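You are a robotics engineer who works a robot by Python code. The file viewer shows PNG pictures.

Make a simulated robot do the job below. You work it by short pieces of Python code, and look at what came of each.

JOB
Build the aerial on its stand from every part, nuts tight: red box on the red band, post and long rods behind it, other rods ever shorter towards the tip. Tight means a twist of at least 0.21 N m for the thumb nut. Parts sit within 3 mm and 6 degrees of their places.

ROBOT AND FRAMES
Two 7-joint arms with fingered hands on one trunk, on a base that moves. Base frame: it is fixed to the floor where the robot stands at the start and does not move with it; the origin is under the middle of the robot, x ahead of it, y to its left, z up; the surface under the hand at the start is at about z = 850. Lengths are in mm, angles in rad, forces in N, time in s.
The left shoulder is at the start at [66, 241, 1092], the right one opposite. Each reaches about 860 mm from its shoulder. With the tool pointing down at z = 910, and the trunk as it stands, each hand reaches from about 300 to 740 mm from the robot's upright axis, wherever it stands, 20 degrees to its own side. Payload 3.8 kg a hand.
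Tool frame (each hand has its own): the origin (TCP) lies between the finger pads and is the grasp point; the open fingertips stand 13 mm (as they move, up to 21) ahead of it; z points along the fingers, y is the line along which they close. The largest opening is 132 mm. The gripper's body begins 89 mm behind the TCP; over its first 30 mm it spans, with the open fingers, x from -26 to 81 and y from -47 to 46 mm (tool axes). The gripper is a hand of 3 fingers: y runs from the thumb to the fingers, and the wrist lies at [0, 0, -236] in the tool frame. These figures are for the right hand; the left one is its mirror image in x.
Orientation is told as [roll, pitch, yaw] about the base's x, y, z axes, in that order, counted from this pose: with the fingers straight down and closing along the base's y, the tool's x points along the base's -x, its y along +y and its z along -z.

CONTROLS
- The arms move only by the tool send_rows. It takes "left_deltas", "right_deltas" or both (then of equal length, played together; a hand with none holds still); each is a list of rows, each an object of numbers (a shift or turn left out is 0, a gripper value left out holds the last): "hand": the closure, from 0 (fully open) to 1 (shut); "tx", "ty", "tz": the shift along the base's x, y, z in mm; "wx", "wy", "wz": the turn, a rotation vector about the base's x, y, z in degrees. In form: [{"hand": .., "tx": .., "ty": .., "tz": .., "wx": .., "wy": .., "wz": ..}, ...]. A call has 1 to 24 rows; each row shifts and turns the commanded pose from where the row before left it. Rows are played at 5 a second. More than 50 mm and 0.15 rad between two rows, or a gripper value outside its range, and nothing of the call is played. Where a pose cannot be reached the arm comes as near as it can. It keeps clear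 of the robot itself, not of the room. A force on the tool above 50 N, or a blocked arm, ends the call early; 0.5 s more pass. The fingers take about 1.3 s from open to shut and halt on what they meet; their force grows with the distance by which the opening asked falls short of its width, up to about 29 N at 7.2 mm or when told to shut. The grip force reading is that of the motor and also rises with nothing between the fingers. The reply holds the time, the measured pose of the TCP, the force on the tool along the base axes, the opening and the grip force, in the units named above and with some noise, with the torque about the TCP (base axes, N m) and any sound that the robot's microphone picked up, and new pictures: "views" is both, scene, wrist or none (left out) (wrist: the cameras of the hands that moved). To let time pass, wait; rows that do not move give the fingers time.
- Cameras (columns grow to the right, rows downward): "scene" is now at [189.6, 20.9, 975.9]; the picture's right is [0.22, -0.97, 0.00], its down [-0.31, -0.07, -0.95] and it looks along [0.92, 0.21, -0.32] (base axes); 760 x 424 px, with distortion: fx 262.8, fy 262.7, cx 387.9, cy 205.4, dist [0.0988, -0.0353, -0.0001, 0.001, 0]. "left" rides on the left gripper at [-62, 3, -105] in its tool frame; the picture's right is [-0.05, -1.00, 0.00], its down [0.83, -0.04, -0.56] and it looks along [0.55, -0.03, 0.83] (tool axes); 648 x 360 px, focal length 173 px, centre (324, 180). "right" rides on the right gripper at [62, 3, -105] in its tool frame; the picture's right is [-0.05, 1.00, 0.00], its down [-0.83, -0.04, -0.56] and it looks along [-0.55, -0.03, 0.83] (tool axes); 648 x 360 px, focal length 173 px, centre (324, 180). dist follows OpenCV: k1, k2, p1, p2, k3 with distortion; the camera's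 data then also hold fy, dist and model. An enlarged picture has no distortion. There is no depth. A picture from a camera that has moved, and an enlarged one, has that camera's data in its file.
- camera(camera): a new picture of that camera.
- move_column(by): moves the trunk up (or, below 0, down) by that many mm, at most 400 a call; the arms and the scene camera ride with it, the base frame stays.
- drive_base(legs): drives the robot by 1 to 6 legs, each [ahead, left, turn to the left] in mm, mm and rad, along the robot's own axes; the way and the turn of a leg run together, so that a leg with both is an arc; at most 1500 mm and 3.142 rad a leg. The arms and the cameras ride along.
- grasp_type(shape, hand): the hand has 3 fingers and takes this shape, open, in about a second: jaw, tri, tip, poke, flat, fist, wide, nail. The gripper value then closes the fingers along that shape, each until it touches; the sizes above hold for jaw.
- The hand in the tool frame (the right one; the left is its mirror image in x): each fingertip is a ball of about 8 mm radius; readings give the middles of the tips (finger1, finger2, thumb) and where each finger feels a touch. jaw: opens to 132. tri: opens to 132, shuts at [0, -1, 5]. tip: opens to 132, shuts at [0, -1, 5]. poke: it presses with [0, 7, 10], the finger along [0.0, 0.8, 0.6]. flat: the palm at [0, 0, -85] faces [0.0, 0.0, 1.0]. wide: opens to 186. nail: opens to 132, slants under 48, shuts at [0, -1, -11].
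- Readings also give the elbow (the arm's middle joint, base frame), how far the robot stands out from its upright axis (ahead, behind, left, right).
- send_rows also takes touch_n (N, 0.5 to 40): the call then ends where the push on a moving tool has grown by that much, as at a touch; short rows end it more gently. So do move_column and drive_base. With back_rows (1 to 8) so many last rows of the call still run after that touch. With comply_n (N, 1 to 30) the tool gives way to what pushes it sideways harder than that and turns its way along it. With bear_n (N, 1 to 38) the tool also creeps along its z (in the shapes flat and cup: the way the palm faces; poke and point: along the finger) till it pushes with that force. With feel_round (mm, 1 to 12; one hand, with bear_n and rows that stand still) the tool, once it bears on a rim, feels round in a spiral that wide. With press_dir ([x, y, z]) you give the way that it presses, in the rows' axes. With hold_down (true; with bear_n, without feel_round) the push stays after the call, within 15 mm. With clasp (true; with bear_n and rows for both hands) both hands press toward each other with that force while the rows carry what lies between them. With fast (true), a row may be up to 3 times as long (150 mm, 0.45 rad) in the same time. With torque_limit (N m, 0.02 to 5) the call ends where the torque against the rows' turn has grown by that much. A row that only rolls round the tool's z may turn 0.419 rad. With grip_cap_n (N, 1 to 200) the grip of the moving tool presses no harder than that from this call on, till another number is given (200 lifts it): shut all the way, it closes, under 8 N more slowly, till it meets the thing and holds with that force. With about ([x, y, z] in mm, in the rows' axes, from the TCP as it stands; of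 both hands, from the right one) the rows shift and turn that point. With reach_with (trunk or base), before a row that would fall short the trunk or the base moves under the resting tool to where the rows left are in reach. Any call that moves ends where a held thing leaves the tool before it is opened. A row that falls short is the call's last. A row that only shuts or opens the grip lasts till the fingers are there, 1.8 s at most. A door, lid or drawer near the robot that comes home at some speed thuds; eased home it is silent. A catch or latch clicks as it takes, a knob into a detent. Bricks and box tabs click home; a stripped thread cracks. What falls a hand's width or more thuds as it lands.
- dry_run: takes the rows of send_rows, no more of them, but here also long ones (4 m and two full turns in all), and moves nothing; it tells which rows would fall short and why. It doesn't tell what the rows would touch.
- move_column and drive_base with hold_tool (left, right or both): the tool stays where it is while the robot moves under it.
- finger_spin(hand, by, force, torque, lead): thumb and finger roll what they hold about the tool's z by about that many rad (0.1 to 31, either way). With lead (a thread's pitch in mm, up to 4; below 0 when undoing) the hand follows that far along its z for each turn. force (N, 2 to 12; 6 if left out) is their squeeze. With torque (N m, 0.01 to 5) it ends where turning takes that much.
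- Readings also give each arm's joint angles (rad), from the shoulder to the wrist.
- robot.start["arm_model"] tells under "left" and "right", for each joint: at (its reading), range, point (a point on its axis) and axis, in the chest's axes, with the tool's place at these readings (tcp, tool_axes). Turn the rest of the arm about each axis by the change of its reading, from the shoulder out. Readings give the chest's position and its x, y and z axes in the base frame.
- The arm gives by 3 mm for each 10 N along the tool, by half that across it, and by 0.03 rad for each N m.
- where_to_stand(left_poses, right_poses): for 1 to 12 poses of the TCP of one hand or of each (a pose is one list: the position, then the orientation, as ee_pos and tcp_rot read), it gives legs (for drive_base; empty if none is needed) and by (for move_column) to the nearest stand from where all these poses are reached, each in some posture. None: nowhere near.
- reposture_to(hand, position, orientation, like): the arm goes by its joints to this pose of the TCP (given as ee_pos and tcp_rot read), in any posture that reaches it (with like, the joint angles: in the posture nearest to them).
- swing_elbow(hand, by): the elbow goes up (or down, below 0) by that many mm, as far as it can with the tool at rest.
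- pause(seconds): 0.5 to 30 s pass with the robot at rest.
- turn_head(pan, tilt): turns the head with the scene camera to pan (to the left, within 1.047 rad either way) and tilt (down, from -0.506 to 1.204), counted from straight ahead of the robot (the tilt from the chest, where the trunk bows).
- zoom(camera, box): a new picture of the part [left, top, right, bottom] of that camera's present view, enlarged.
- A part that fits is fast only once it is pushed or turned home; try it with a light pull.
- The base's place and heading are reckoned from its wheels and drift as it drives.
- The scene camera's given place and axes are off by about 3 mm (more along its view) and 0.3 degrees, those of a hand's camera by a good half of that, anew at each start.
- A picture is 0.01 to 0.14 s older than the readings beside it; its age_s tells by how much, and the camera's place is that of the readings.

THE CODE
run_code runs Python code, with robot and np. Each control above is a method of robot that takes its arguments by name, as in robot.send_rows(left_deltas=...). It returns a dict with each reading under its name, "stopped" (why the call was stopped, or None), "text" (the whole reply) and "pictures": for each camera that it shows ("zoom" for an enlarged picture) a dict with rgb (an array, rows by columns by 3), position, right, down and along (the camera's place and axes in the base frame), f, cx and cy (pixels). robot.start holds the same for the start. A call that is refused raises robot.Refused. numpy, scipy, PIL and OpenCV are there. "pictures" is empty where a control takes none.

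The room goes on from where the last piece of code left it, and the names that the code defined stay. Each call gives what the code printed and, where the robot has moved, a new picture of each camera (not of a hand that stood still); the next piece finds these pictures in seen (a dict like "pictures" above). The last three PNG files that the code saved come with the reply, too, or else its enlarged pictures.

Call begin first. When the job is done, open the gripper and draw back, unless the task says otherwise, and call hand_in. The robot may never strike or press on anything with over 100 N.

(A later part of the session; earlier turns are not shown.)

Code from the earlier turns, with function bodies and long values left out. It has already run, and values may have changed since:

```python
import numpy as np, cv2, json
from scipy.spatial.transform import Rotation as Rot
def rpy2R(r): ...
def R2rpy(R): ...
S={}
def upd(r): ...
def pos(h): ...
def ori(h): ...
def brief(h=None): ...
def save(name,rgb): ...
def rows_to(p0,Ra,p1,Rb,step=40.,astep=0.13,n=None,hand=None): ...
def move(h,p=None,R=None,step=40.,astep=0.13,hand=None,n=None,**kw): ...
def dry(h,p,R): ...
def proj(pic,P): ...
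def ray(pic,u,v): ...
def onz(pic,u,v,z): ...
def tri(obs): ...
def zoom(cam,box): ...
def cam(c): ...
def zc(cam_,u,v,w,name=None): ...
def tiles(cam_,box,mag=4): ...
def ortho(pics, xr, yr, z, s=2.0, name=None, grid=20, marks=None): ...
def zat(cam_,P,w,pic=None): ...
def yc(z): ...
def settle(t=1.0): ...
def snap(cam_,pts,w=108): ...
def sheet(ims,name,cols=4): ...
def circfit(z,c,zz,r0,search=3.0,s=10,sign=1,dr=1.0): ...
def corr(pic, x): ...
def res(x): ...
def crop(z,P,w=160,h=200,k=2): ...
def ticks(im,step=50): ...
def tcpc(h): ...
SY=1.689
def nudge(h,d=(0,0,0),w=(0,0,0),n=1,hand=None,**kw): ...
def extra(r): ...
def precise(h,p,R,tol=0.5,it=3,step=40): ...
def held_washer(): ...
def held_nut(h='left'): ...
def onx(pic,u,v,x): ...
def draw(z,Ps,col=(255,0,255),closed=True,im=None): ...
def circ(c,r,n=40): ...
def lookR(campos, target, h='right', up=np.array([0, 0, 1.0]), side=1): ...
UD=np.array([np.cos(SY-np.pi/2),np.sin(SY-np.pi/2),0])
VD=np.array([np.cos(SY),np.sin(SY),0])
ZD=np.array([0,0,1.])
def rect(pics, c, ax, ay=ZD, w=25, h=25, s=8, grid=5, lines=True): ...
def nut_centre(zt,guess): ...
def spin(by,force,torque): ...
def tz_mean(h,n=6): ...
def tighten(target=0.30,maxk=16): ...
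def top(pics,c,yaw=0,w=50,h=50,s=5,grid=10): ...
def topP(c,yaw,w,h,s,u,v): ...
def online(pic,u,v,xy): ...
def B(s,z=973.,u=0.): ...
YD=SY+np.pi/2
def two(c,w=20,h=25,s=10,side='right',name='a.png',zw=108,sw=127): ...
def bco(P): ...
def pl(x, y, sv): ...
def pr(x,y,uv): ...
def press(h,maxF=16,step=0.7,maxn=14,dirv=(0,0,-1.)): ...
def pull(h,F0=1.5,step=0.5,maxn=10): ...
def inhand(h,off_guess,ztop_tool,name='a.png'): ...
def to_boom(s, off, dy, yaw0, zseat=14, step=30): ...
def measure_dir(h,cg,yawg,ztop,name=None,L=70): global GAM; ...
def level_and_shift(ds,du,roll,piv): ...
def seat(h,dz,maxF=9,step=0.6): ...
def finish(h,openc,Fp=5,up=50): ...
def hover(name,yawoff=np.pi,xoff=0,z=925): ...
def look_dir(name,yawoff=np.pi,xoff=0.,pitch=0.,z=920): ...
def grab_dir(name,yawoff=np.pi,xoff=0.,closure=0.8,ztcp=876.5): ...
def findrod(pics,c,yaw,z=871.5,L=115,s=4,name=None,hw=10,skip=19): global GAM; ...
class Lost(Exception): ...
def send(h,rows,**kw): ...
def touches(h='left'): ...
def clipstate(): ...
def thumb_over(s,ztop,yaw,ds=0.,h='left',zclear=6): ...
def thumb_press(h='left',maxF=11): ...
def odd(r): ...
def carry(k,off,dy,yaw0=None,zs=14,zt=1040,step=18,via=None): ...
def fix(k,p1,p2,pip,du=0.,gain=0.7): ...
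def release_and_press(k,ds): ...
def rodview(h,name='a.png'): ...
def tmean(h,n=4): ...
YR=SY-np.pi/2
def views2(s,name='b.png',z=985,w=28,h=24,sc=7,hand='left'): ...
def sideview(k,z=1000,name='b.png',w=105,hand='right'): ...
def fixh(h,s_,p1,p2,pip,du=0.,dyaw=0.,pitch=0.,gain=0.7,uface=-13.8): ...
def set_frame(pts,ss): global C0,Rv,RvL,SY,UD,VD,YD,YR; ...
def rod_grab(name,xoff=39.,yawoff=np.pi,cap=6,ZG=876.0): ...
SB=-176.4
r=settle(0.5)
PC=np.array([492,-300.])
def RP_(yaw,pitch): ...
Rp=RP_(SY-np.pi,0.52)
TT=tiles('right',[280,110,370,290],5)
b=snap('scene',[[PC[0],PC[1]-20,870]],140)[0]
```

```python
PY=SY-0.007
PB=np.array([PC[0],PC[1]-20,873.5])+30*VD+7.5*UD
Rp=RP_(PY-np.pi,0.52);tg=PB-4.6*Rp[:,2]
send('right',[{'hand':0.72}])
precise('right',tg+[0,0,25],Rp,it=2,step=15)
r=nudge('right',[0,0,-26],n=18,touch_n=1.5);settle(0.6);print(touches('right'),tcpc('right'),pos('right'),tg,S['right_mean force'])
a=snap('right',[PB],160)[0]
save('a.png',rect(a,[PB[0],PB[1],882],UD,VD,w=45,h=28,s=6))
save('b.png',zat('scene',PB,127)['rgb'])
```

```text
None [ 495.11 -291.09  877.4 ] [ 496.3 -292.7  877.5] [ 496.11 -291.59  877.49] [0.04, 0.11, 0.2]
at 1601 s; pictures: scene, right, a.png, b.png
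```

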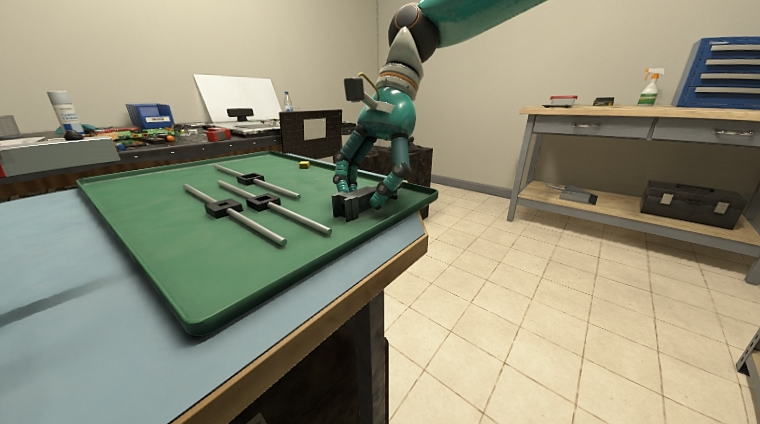

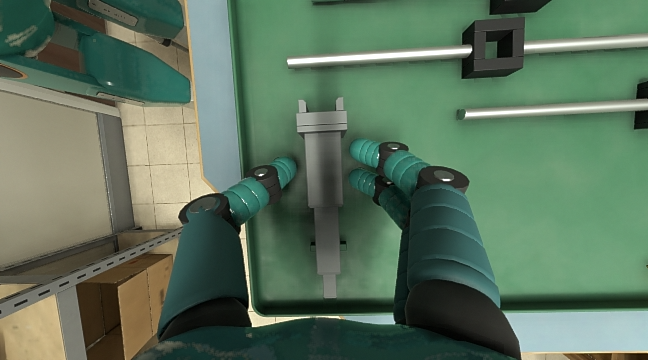

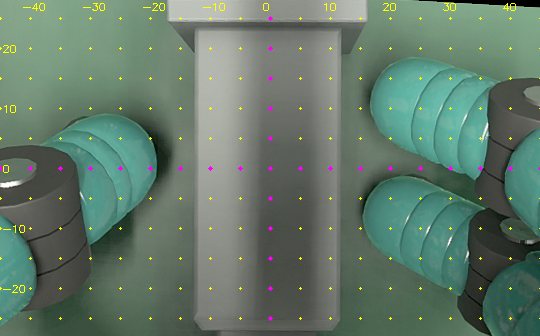

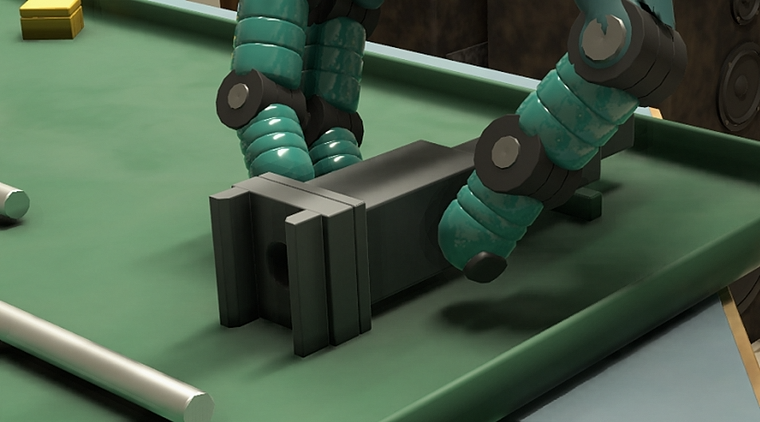

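```python
r=nudge('right',[0,0,-1.5],n=3,touch_n=1.2)
r=send('right',[{'hand':1.0}],grip_cap_n=18);print(touches('right'),S['right_finger_gap'],S['right_finger_force'],S['right_mean force'])
t0=0.5*(tcpc('right')+pos('right'));Rg=ori('right')
seatW=np.array([PB[0],PB[1],870.3])+36.3*VD
SEAT=Rg.T@(seatW-t0);RPOST=Rg.T@np.stack([-UD,-ZD,-VD],1);print(SEAT,np.linalg.det(RPOST))
nudge('right',[0,0,10],n=4);print(touches('right'),S['right_mean force']);settle(4);print(touches('right'))
Rpl=RP_(SY,-1.05);tp=B(-235,973)-Rpl@SEAT;print(tp,Rpl@RPOST)
print(robot.where_to_stand(right_poses=[list(tp)+list(R2rpy(Rpl)),list(tp+[0,0,40])+list(R2rpy(Rpl))])['text'])
```

```text
[[11.3, 13.2, 4.6], [-11.9, 12.9, 4.7], [-0.2, -11.8, 3.8]] 20.3 17.8 [0.43, 0.06, 0.07]
[30.57 -0.62 25.17] 0.9999999999999998
[[11.3, 12.9, 4.9], [-11.7, 12.7, 4.7], [-0.2, -12.0, 4.3]] [-0.04, -0.08, -0.48]
[[10.9, 14.2, 4.6], [-12.4, 12.7, 5.6], [0.2, -11.2, 4.2]]
[ 540.07  -55.91 1012.04] [[ 0.99 -0.12 -0.01]
 [ 0.12  0.99 -0.  ]
 [ 0.01 -0.    1.  ]]
legs: []
by: 0.0
at 1610 s; pictures: scene, right
```

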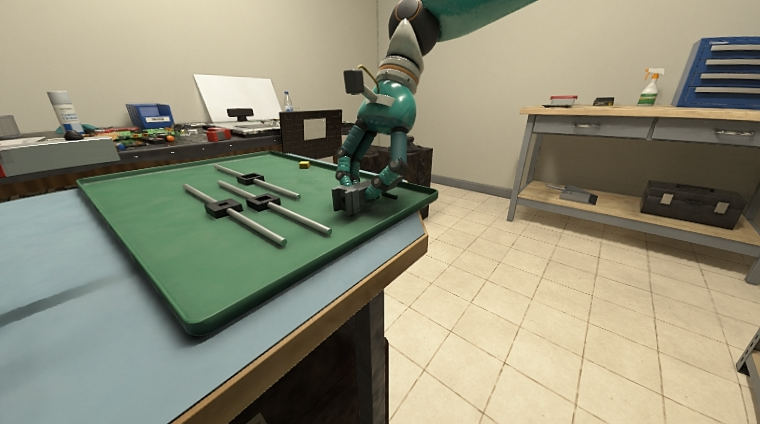

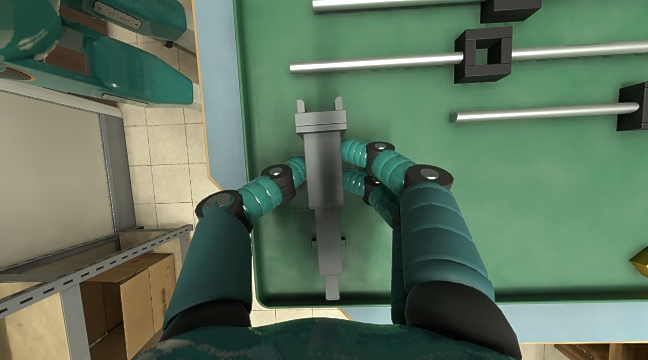

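```python
move('right',[520,-270,980],Rp,step=20)
move('right',[560,-240,1000],RP_(SY-np.pi,0),step=20,astep=0.1)
move('right',[560,-230,1020],RP_(SY-np.pi/2,0),step=20,astep=0.12)
move('right',[560,-210,1030],RP_(SY-0.3,-0.3),step=20,astep=0.12);print(touches('right'))
Rpl=np.stack([UD,VD,ZD],1)@RPOST.T;tp=B(-235,973)-Rpl@SEAT
print(dry('right',tp+[0,0,40],Rpl)[:250])
move('right',tp-70*VD+[0,0,35],Rpl,step=20,astep=0.1);brief('right');print(S['right_joint angles'],R2rpy(Rpl))
upd(robot.turn_head(pan=-0.25,tilt=0.1))
precise('right',tp+[0,0,24],Rpl,it=2,step=12);brief('right');print(touches('right'),S['right_joint angles'])
two(B(-235,992),w=25,h=30,s=7,zw=190)
```

```text
[[10.3, 12.1, 4.7], [-11.3, 12.1, 4.5], [-0.4, -12.3, 4.3]]
every row is in reach
right fingertips at the last pose, as now bent (base frame): [[524.0, -59.0, 1039.0], [522.0, -48.0, 1061.0], [558.0, -50.0, 1050.0]]
right pos [550.1, -124.4, 1046.6] rot [0.003, -1.054, 1.686] F [-0.6, -0.8, -0.2] T [0.0, 0.01, -0.06] gap 20.6 gf 17.6 stopped None
[1.175, 1.389, -0.648, 1.749, 2.442, -1.127, -2.665] [ 0.01 -1.05  1.68]
right pos [539.1, -54.5, 1036.3] rot [0.018, -1.048, 1.667] F [-0.5, -1.0, -1.1] T [-0.03, 0.0, -0.01] gap 20.6 gf 18.0 stopped None
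[[11.0, 12.3, 5.4], [-12.3, 12.4, 5.4], [0.2, -11.6, 3.9]] [1.258, 1.267, -0.67, 1.847, 2.265, -1.018, -2.449]
at 1628 s; pictures: scene, right, a.png
```

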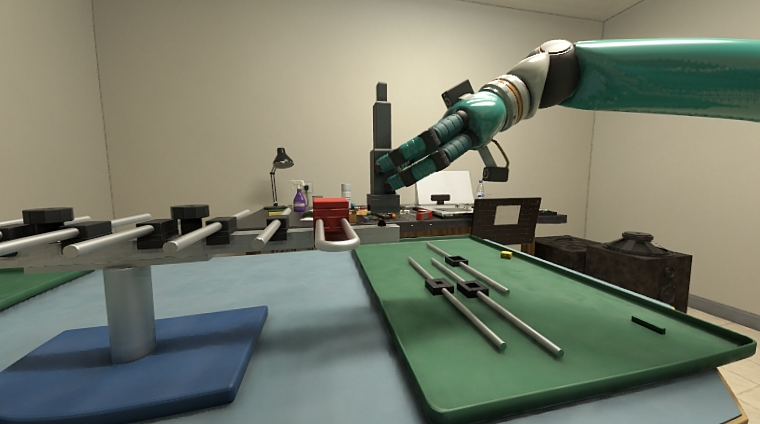

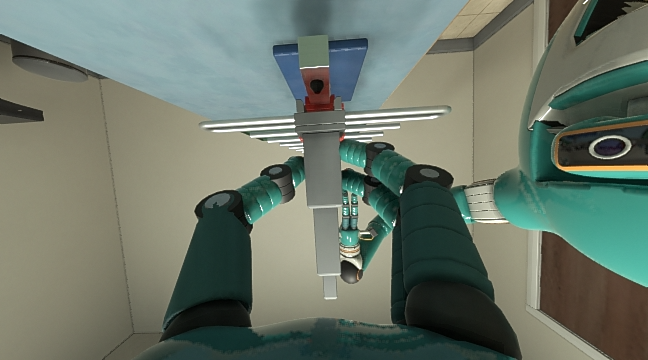

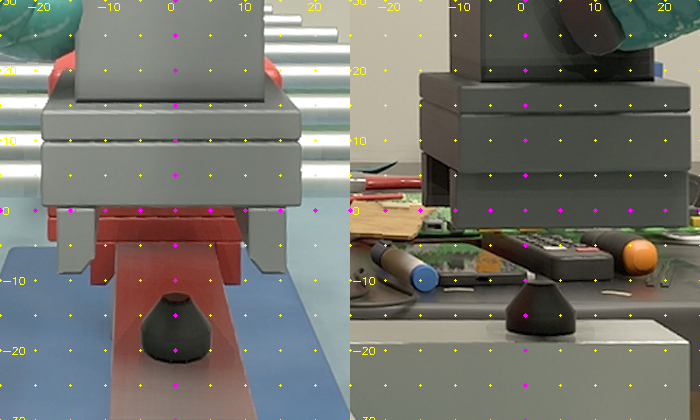

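```python
zz=fixh('right',-235,(457,228),(686,226),(541,320),-0.6,uface=-14.2)
nudge('right',[0,0,-8],n=4);settle(0.8)
def tall(name='b.png',hand='right'):
    c=B(-235,1040);out=[]
    for cm,ax in ((hand,UD),('scene',-VD)):
        p=cam(cm);uv=proj(p,[c+[0,0,75]+ax*25,c+[0,0,75]-ax*25,c-[0,0,75]+ax*25,c-[0,0,75]-ax*25])
        TT=tiles(cm,[uv[:,0].min(),uv[:,1].min(),uv[:,0].max(),uv[:,1].max()],4)
        out.append(rect(TT,c,ax,w=25,h=80,s=4,grid=10))
    sheet(out,name,2)
tall();two(B(-235,985),w=25,h=18,s=7,zw=190)
```

```text
ds -0.72 roll -0.009 w 31.1 z 18.5 pip [   0.   -237.29    3.29]
at 1631 s; pictures: scene, right, b.png, a.png
```

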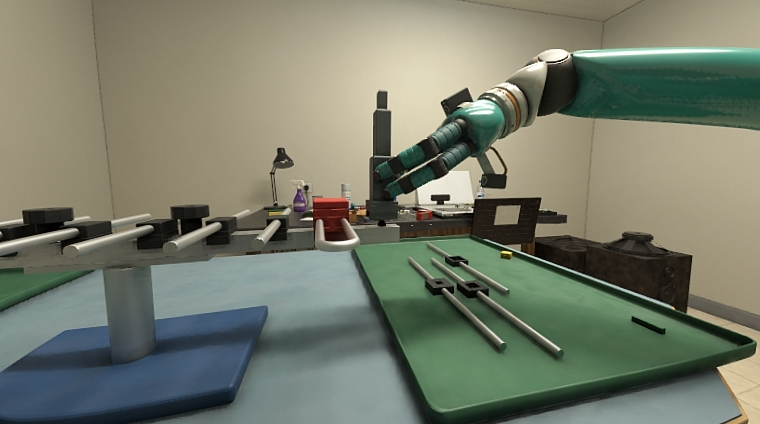

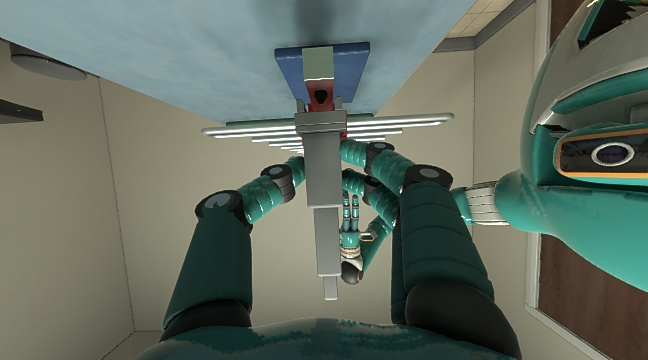

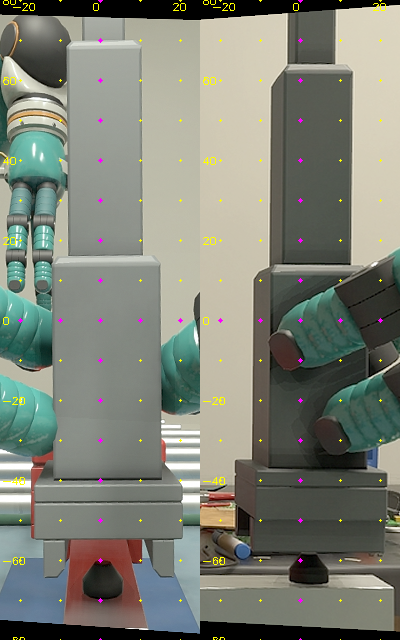

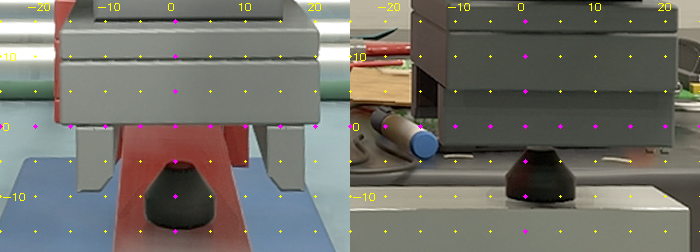

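```python
zz=fixh('right',-235,(443,149),(672,146),(541,185),1.2,uface=-14.2,pitch=0.007,gain=0.6)
ok=seat('right',zz+9,maxF=9)
tall();two(B(-235,978),w=25,h=18,s=7,zw=190)
```

```text
ds 0.75 roll -0.013 w 31.3 z 11.0 pip [   0.   -237.29    3.57]
STOPPED: stopped in row 24 (right hand): the force on the tool changed by as much as was asked; the commanded pose now 
   >> ['heard: snap']
touch [ 541.11  -54.59 1011.04] [0.83, 2.72, 1.12]
SNAP
at 1638 s; pictures: scene, right, b.png, a.png
```

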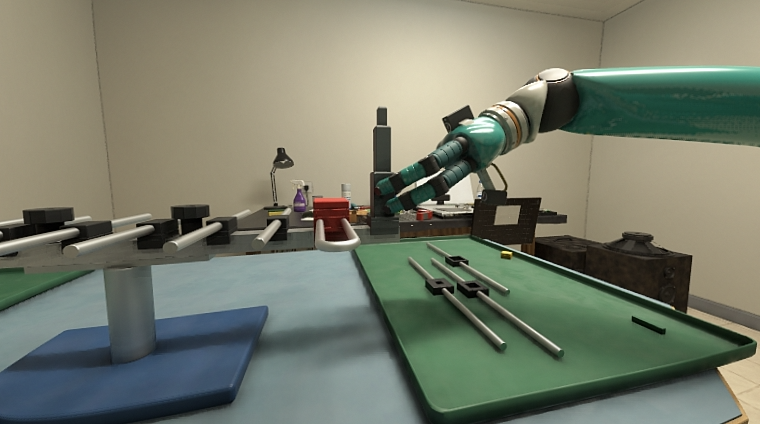

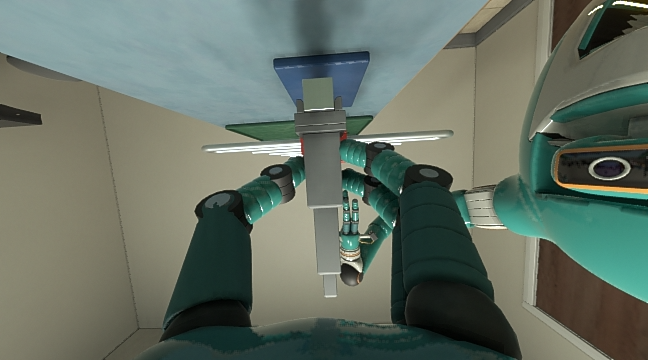

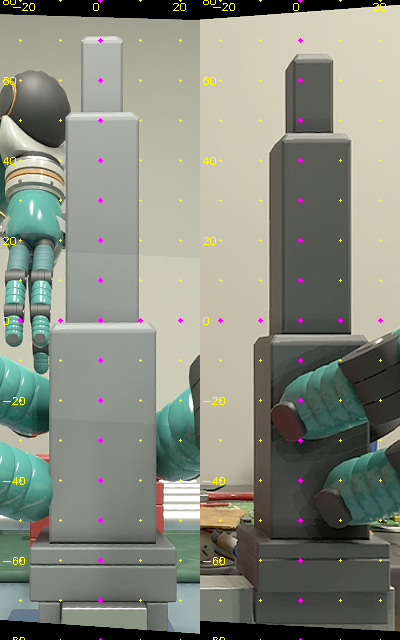

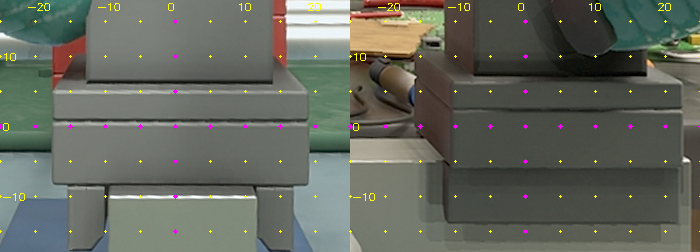

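```python
import inspect
print(pos('right'), R2rpy(ori('right')) if True else '')
print(UD,VD)
```

```text
[ 541.1  -55.  1009.6] [ 0.02 -1.07  1.66]
[0.99 0.12 0.  ] [-0.12  0.99  0.  ]
at 1638 s; pictures: none, as the robot has not moved
```

```python
r=send('right',[{'hand':0.55}],grip_cap_n=200);odd(r);r=settle(0.6);odd(r);print(S['right_mean force'])
Rt=ori('right');print(Rt)
r=nudge('right',-Rt[:,2]*60,n=6);odd(r)
r=settle(0.6);print(pos('right'))
tall()
```

```text
[0.39, -0.12, -0.32]
[[ 0.04 -0.99 -0.1 ]
 [-0.47 -0.11  0.87]
 [-0.88  0.01 -0.48]]
[ 546.9 -108.  1039.1]
at 1643 s; pictures: scene, right, b.png
```

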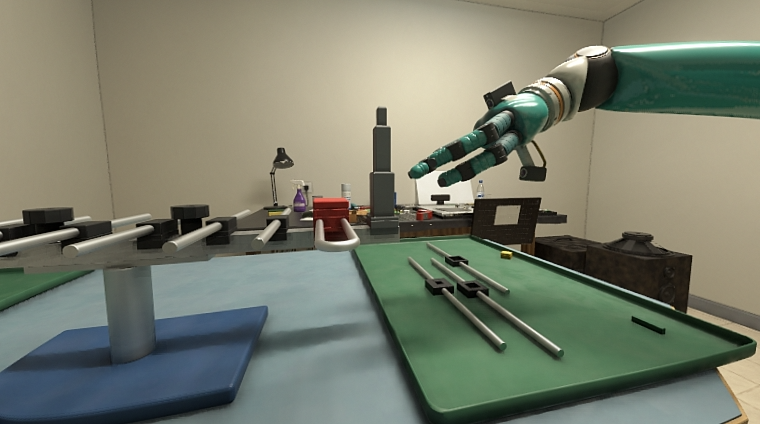

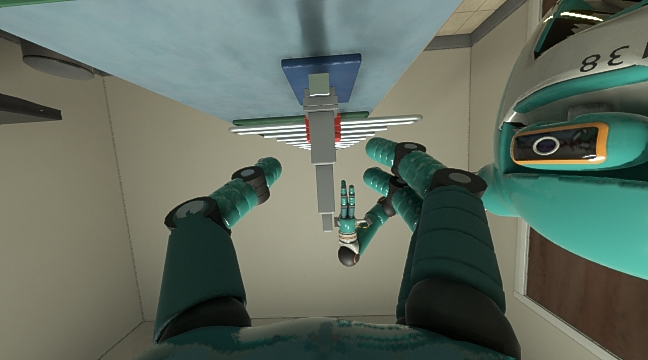

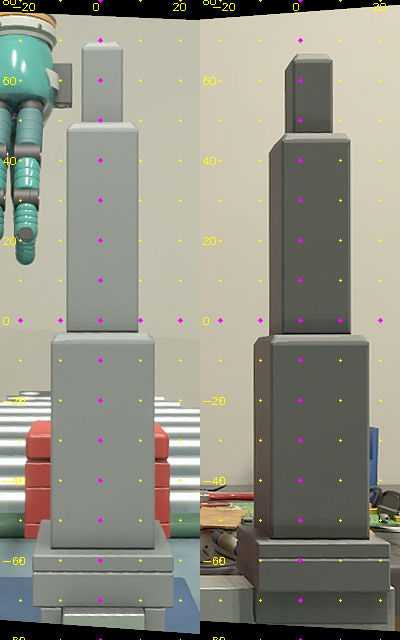

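```python
r=move('right',[570,-230,1090],ori('right'),step=30);odd(r)
print(dry('right',[620,-230,1030],rpy2R([0,0,YR])))
r=move('right',[620,-230,1030],[0,0,YR],step=30);odd(r)
settle(0.8);print(pos('right'),R2rpy(ori('right')))
p=cam('right');print(p['position'],p['along'])
T=tiles('right',[150,0,500,300],3)
ortho(T,(420,900),(-420,-80),866,s=2.2,name='a.png');
```

```text
every row is in reach
right fingertips at the last pose, as now bent (base frame): [[604.0, -195.0, 1025.0], [628.0, -192.0, 1025.0], [626.0, -269.0, 1026.0]]
[ 621.3 -230.4 1030.2] [0.   0.   0.12]
[ 558.4 -235.1 1134.4] [ 0.55  0.04 -0.83]
at 1648 s; pictures: scene, right, a.png
```

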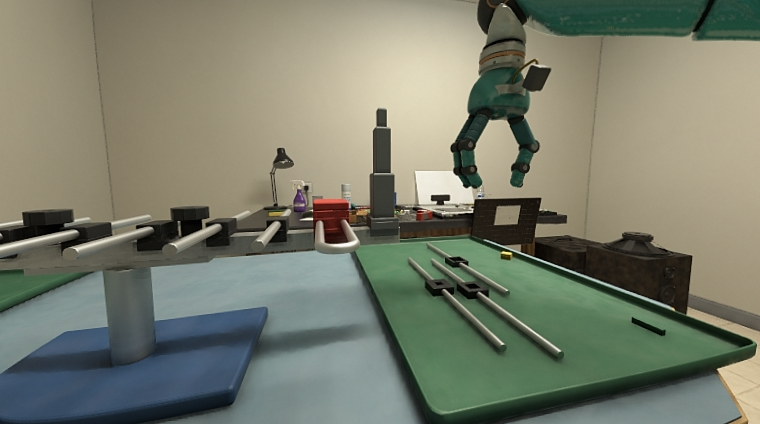

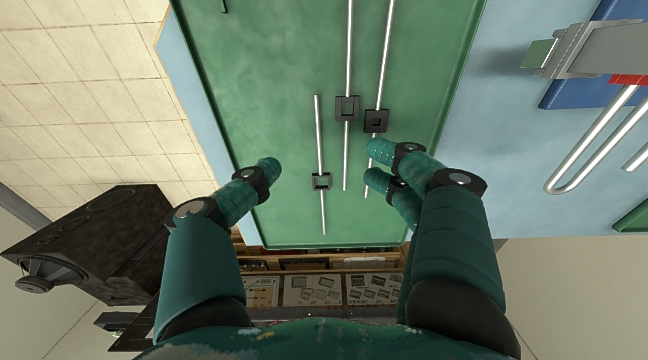

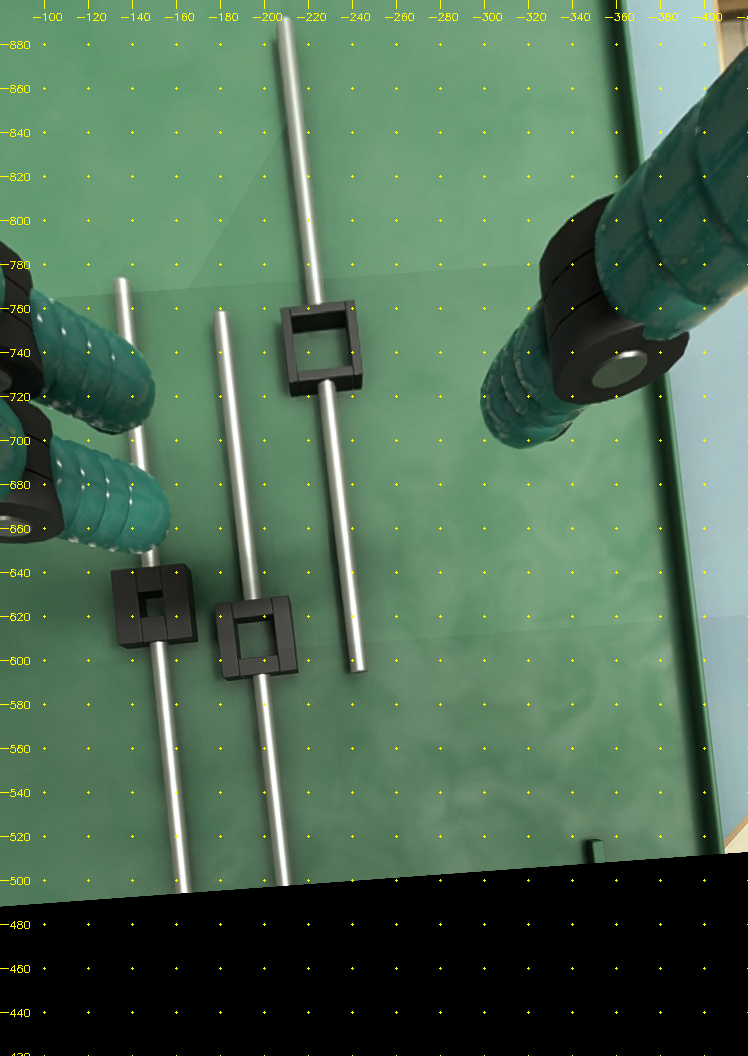

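```python
Rr=rpy2R([0,0,0.11])
print(dry('right',[742,-226,868],Rr));print(dry('right',[742,-226,930],Rr));print(dry('right',B(-235,1135),rpy2R([0,0,YR])))
a=zat('scene',[742,-226,862],70);b=zat('scene',[615,-175,862],110)
sheet([a['rgb'],b['rgb']],'a.png',1)
print(a['position'])
```

```text
every row is in reach
right fingertips at the last pose, as now bent (base frame): [[726.0, -191.0, 863.0], [750.0, -188.0, 863.0], [746.0, -265.0, 864.0]]
every row is in reach
right fingertips at the last pose, as now bent (base frame): [[726.0, -191.0, 925.0], [750.0, -188.0, 925.0], [746.0, -265.0, 926.0]]
every row is in reach
right fingertips at the last pose, as now bent (base frame): [[524.0, -14.0, 1130.0], [548.0, -11.0, 1130.0], [545.0, -88.0, 1131.0]]
[ 243.2  -19.6 1029. ]
at 1648 s; pictures: scene, a.png
```

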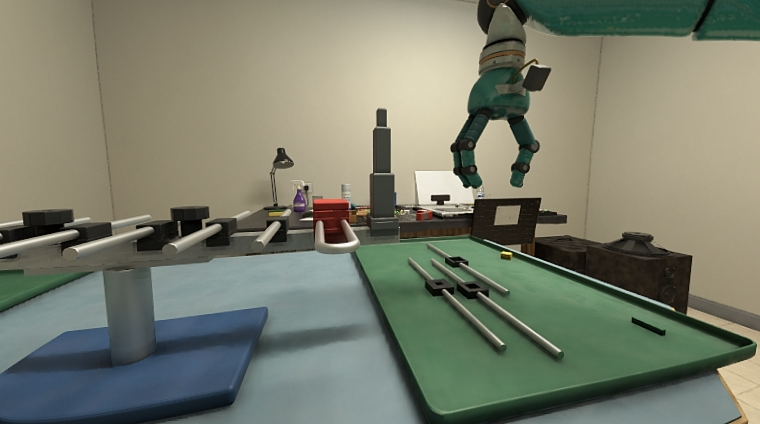

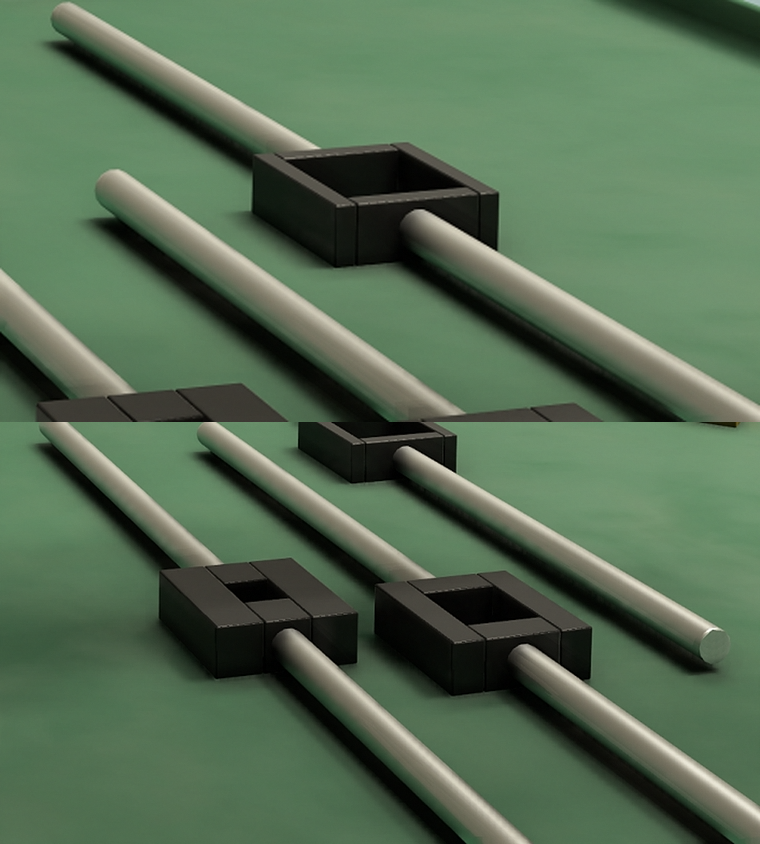

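```python
send('right',[{'hand':0.62}])
precise('right',[742,-226,920],Rr,it=1,step=25)
print(tcpc('right'),S['right_opening'] if 'right_opening' in S else [k for k in S if k.startswith('right')])
c=np.array([742,-226,866.3])
pA=snap('right',[c],150)[0];sA=zat('scene',c,70)
sheet([top(pA,c,0.11,w=30,h=30,s=8,grid=5),top(sA,c,0.11,w=30,h=30,s=8,grid=5)],'a.png',2)
save('b.png',pA['rgb'])
```

```text
[ 741.15 -225.25  918.39] ['right_ee_pos', 'right_tcp_rot', 'right_contact_force', 'right_ft_torque', 'right_finger_gap', 'right_finger_force', 'right_shape', 'right_fingertips', 'right_joint angles', 'right_elbow', "right joints allow a turn about the tool's z of", 'right hand out of reach, approached as far as the arm can', 'right_mean force', 'right_touch']
at 1653 s; pictures: scene, right, a.png, b.png
```

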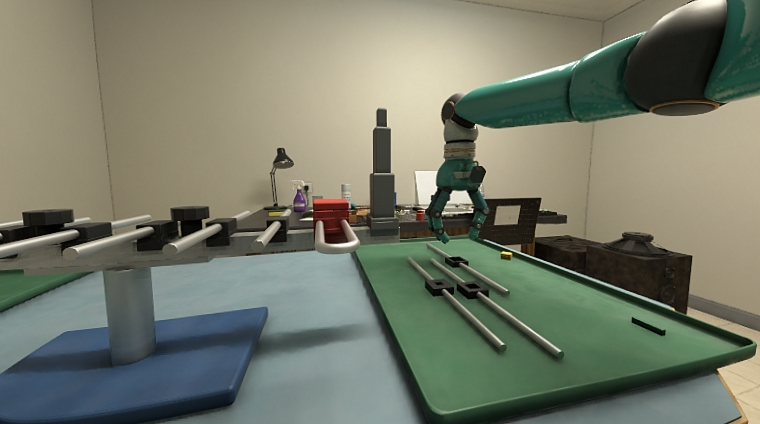

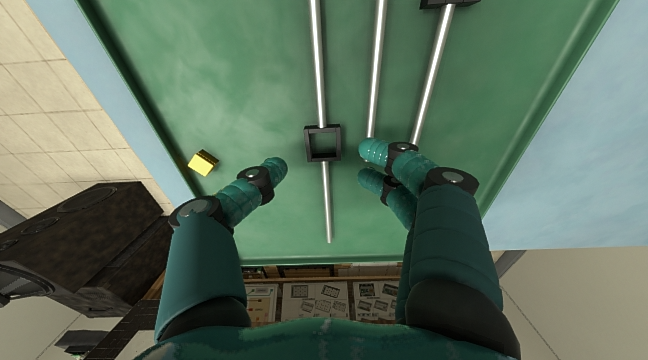

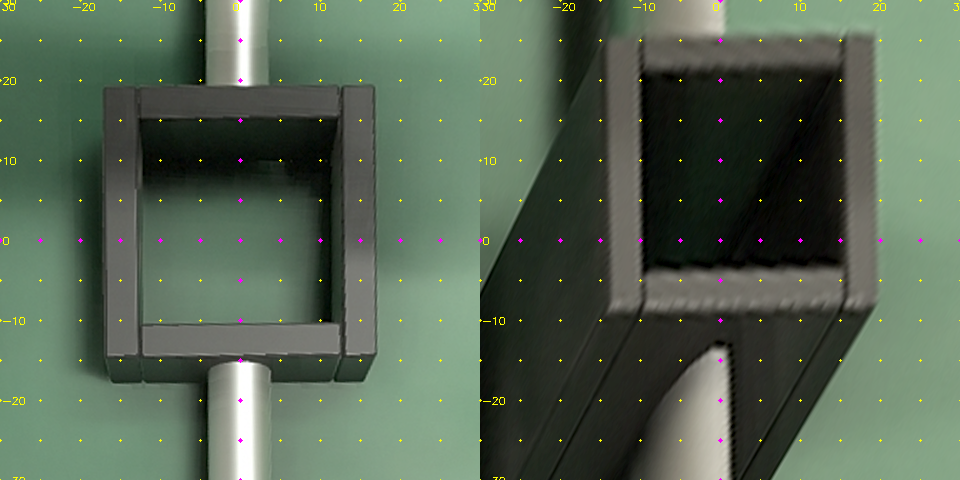

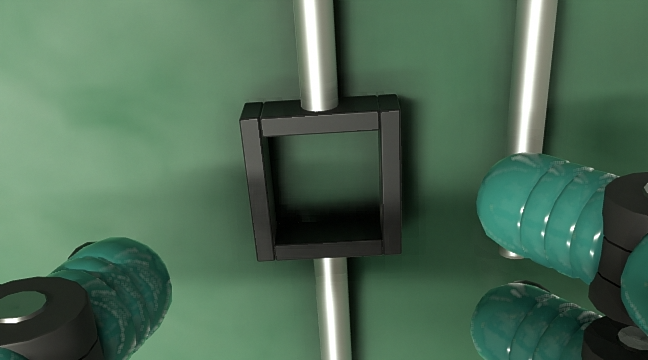

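```python
c=np.array([743.6,-225.8,868.4])
send('right',[{'hand':0.67}])
precise('right',[c[0],c[1],888],Rr,it=2,step=15)
print(tcpc('right'),S['right_finger_gap'],S['right_fingertips'])
r=nudge('right',[0,0,-14],n=6,touch_n=2);odd(r);settle(0.6);print(tcpc('right'),S['right_mean force'])
pA=snap('right',[c],216)[0];sA=zat('scene',c,70)
sheet([top(pA,c,0.11,w=45,h=30,s=7,grid=5),sA['rgb']],'a.png',1)
```

```text
[ 743.08 -224.74  887.3 ] 42.7 [[12.0, 29.3, 5.1], [-12.7, 28.8, 5.4], [-0.4, -29.9, 4.0]]
[ 743.98 -225.44  874.1 ] [-0.07, -0.04, -0.11]
at 1660 s; pictures: scene, right, a.png
```

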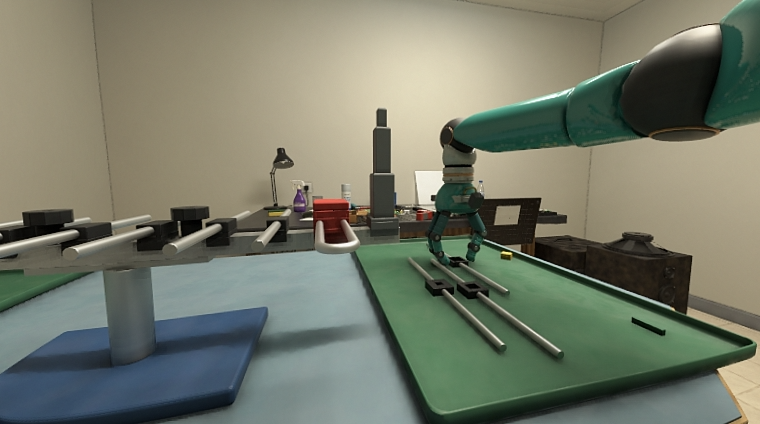

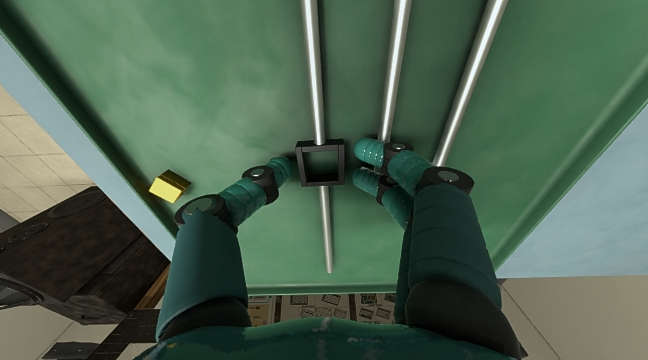

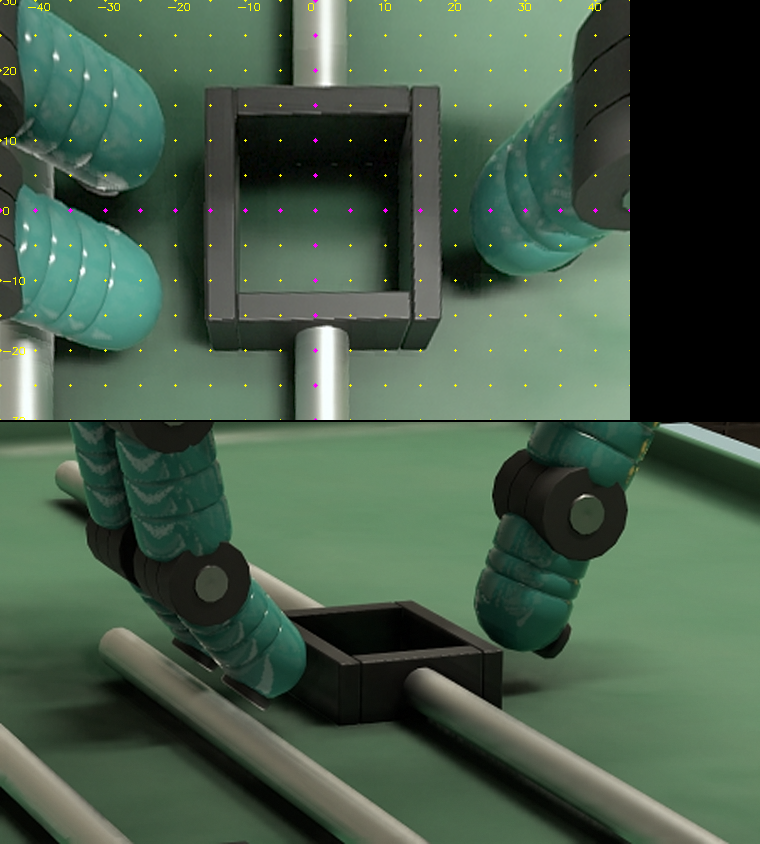

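```python
nudge('right',[0.8,-1.2,0]);send('right',[{'hand':0.70}]);settle(0.5)
r=nudge('right',[0,0,-7],n=8,touch_n=1.5);odd(r);settle(0.6);print(tcpc('right'),S['right_mean force'],touches('right'),S['right_finger_gap'])
sA=zat('scene',c,70);pA=snap('right',[c],216)[0]
sheet([top(pA,c,0.11,w=45,h=30,s=7,grid=5),sA['rgb']],'a.png',1)
```

```text
STOPPED: stopped in row 8 (right hand): the force on the tool changed by as much as was asked; the commanded pose now l
[ 744.48 -225.64  868.8 ] [0.16, 0.09, 0.3] None 40.7
at 1665 s; pictures: scene, right, a.png
```

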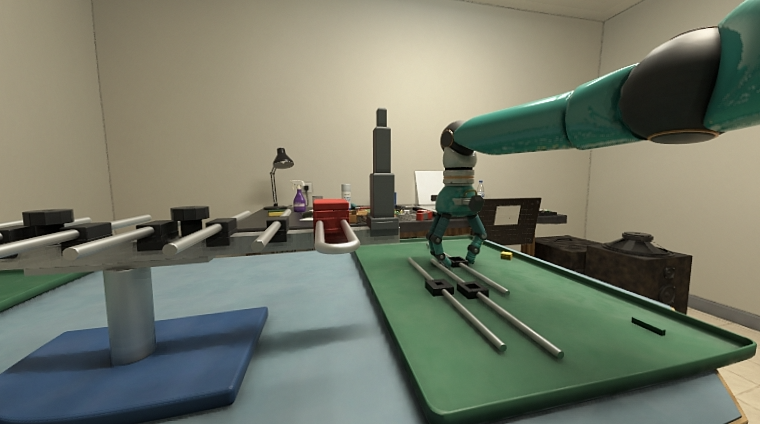

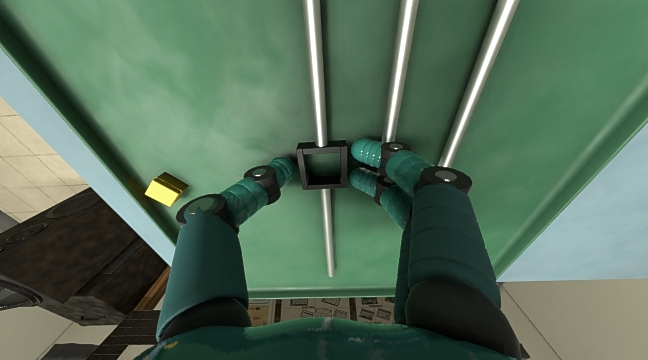

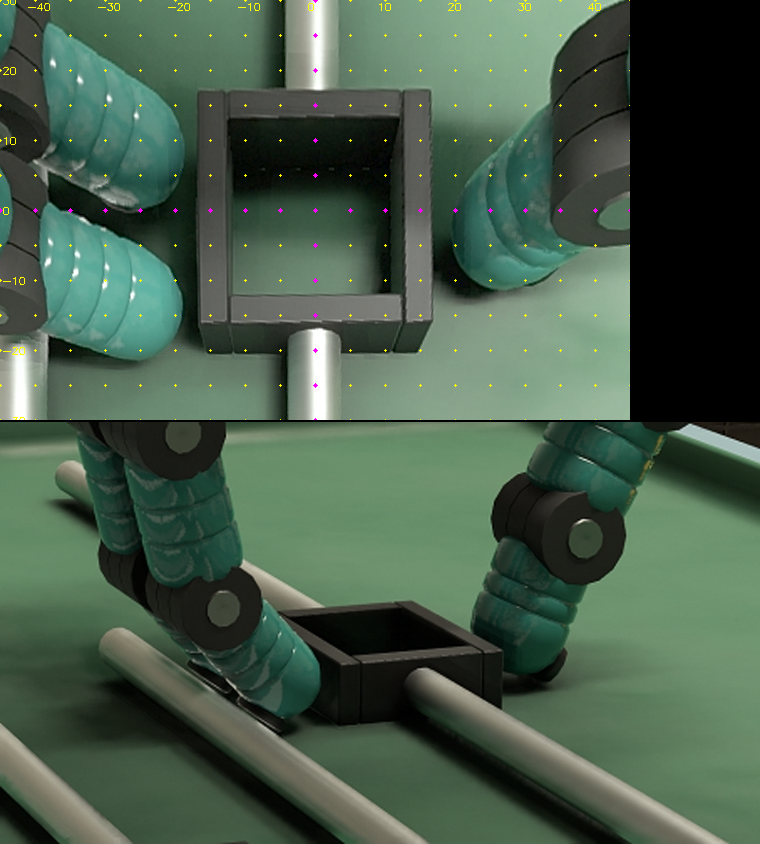

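```python
r=send('right',[{'hand':1.0}],grip_cap_n=12);odd(r);settle(0.8)
print(S['right_finger_gap'],S['right_finger_force'],touches('right'),S['right_mean force'],S['right_fingertips'])
r=nudge('right',[0,0,24],n=6);odd(r);settle(0.8)
print(tcpc('right'),S['right_finger_gap'],S['right_finger_force'],touches('right'),S['right_mean force'],S['right_fingertips'])
c2=tcpc('right')+[0,0,-0.5]
sA=zat('scene',c2,150);pA=snap('right',[c2],216)[0]
sheet([top(pA,c2,0.11,w=45,h=30,s=7,grid=5),sA['rgb']],'a.png',1)
```

```text
30.4 12.0 [[11.2, 16.6, 4.3], [-12.3, 16.8, 4.4], [-0.6, -16.5, 4.3]] [-0.08, -0.05, 0.2] [[11.6, 22.6, 5.4], [-12.6, 23.1, 5.1], [0.1, -23.3, 4.1]]
[ 743.38 -227.04  893.3 ] 30.4 12.2 [[11.1, 16.8, 4.8], [-12.5, 17.3, 4.8], [0.2, -16.4, 3.6]] [0.0, 0.15, -0.03] [[11.6, 22.6, 5.4], [-12.6, 23.1, 5.1], [0.1, -23.3, 4.1]]
at 1670 s; pictures: scene, right, a.png
```

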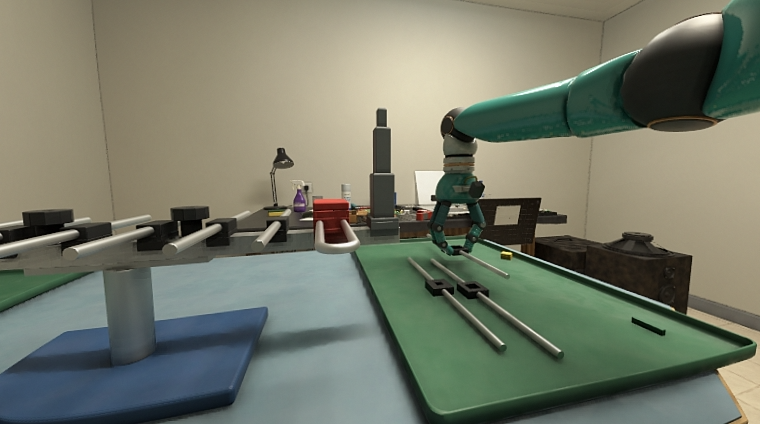

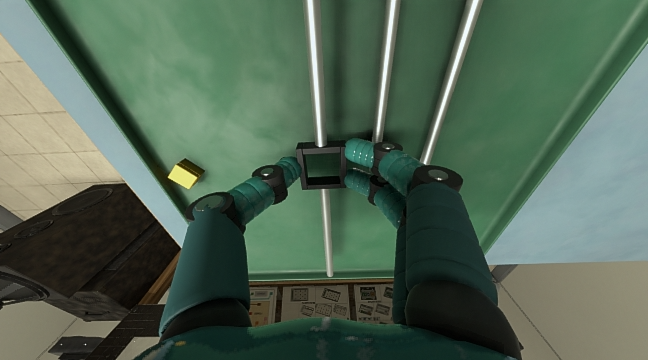

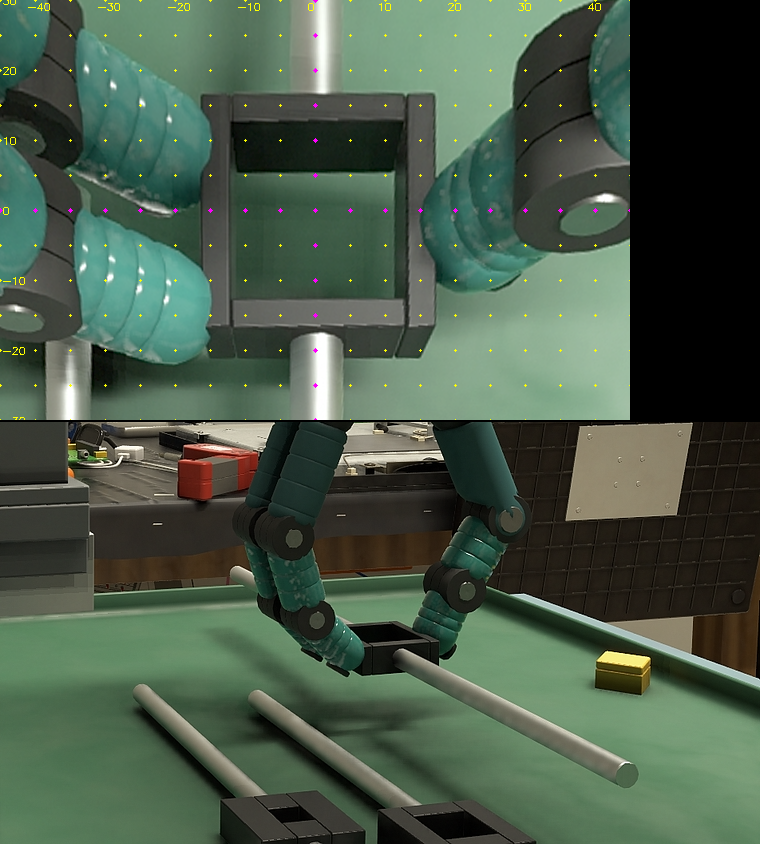

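```python
RY=rpy2R([0,0,YR])
r=move('right',[690,-226,1000],RY,step=20);odd(r)
r=move('right',[600,-200,1140],RY,step=20);odd(r)
tg=B(-235,1135);print(tg)
precise('right',tg,RY,it=2,step=15);settle(0.5)
print(tcpc('right'),R2rpy(ori('right')),touches('right'))
def topview(zs,w=30,h=30,s=7,zw=130,extra=True):
    t=tcpc('right');pA=snap('right',[t+[0,0,-12]],zw)[0];out=[]
    for z in zs: out.append(top(pA,B(-235,z if z>100 else t[2]+z),YR,w=w,h=h,s=s,grid=5))
    return pA,out,t
pA,o,t=topview([-0.5,1105.5],zw=162)
sA=zat('scene',B(-235,1110),127)
sheet(o,'a.png',2);save('b.png',rect(sA,B(-235,1110),-VD,w=35,h=30,s=8))
```

```text
[ 539.89  -49.27 1135.  ]
[ 539.1   -48.23 1135.66] [ 0.   -0.    0.11] [[10.4, 16.7, 4.9], [-12.4, 17.4, 5.1], [0.1, -17.4, 3.9]]
at 1682 s; pictures: scene, right, a.png, b.png
```

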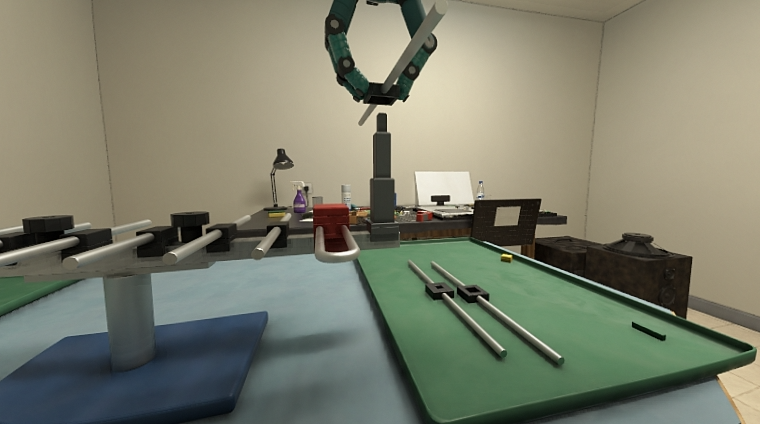

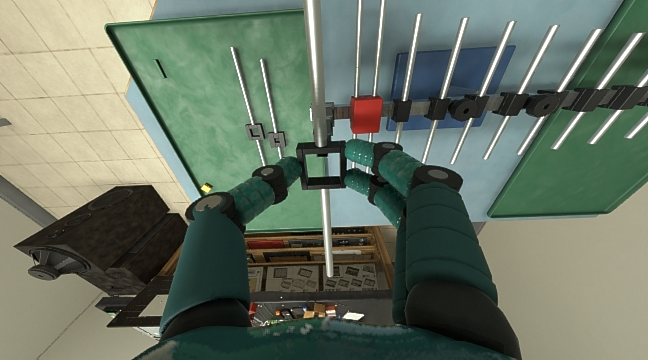

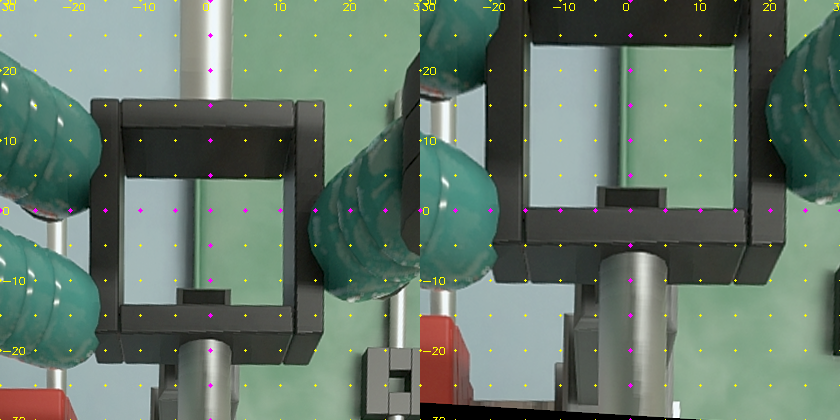

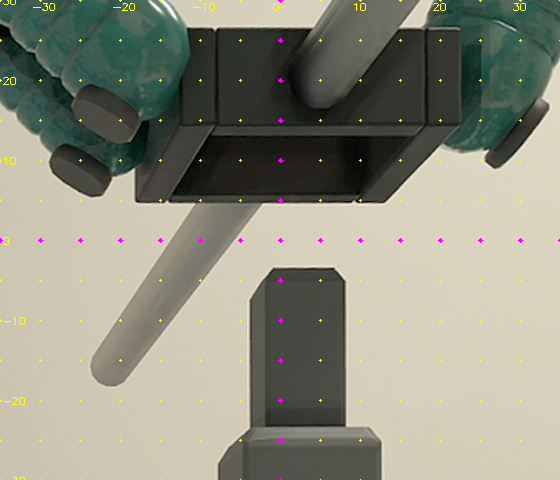

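```python
r=nudge('right',[0,0,-48.5],n=12,touch_n=2);odd(r);settle(0.7)
pA,o,t=topview([-0.5,1105.5],zw=162,s=8);print(t,S['right_mean force'],R2rpy(ori('right')))
sA=zat('scene',B(-235,1070),127)
sheet(o,'a.png',2);save('b.png',rect(sA,B(-235,1070),-VD,w=35,h=35,s=8))
```

```text
[ 537.8   -47.53 1087.76] [-0.07, 0.27, -0.37] [ 0.   -0.    0.11]
at 1685 s; pictures: scene, right, a.png, b.png
```

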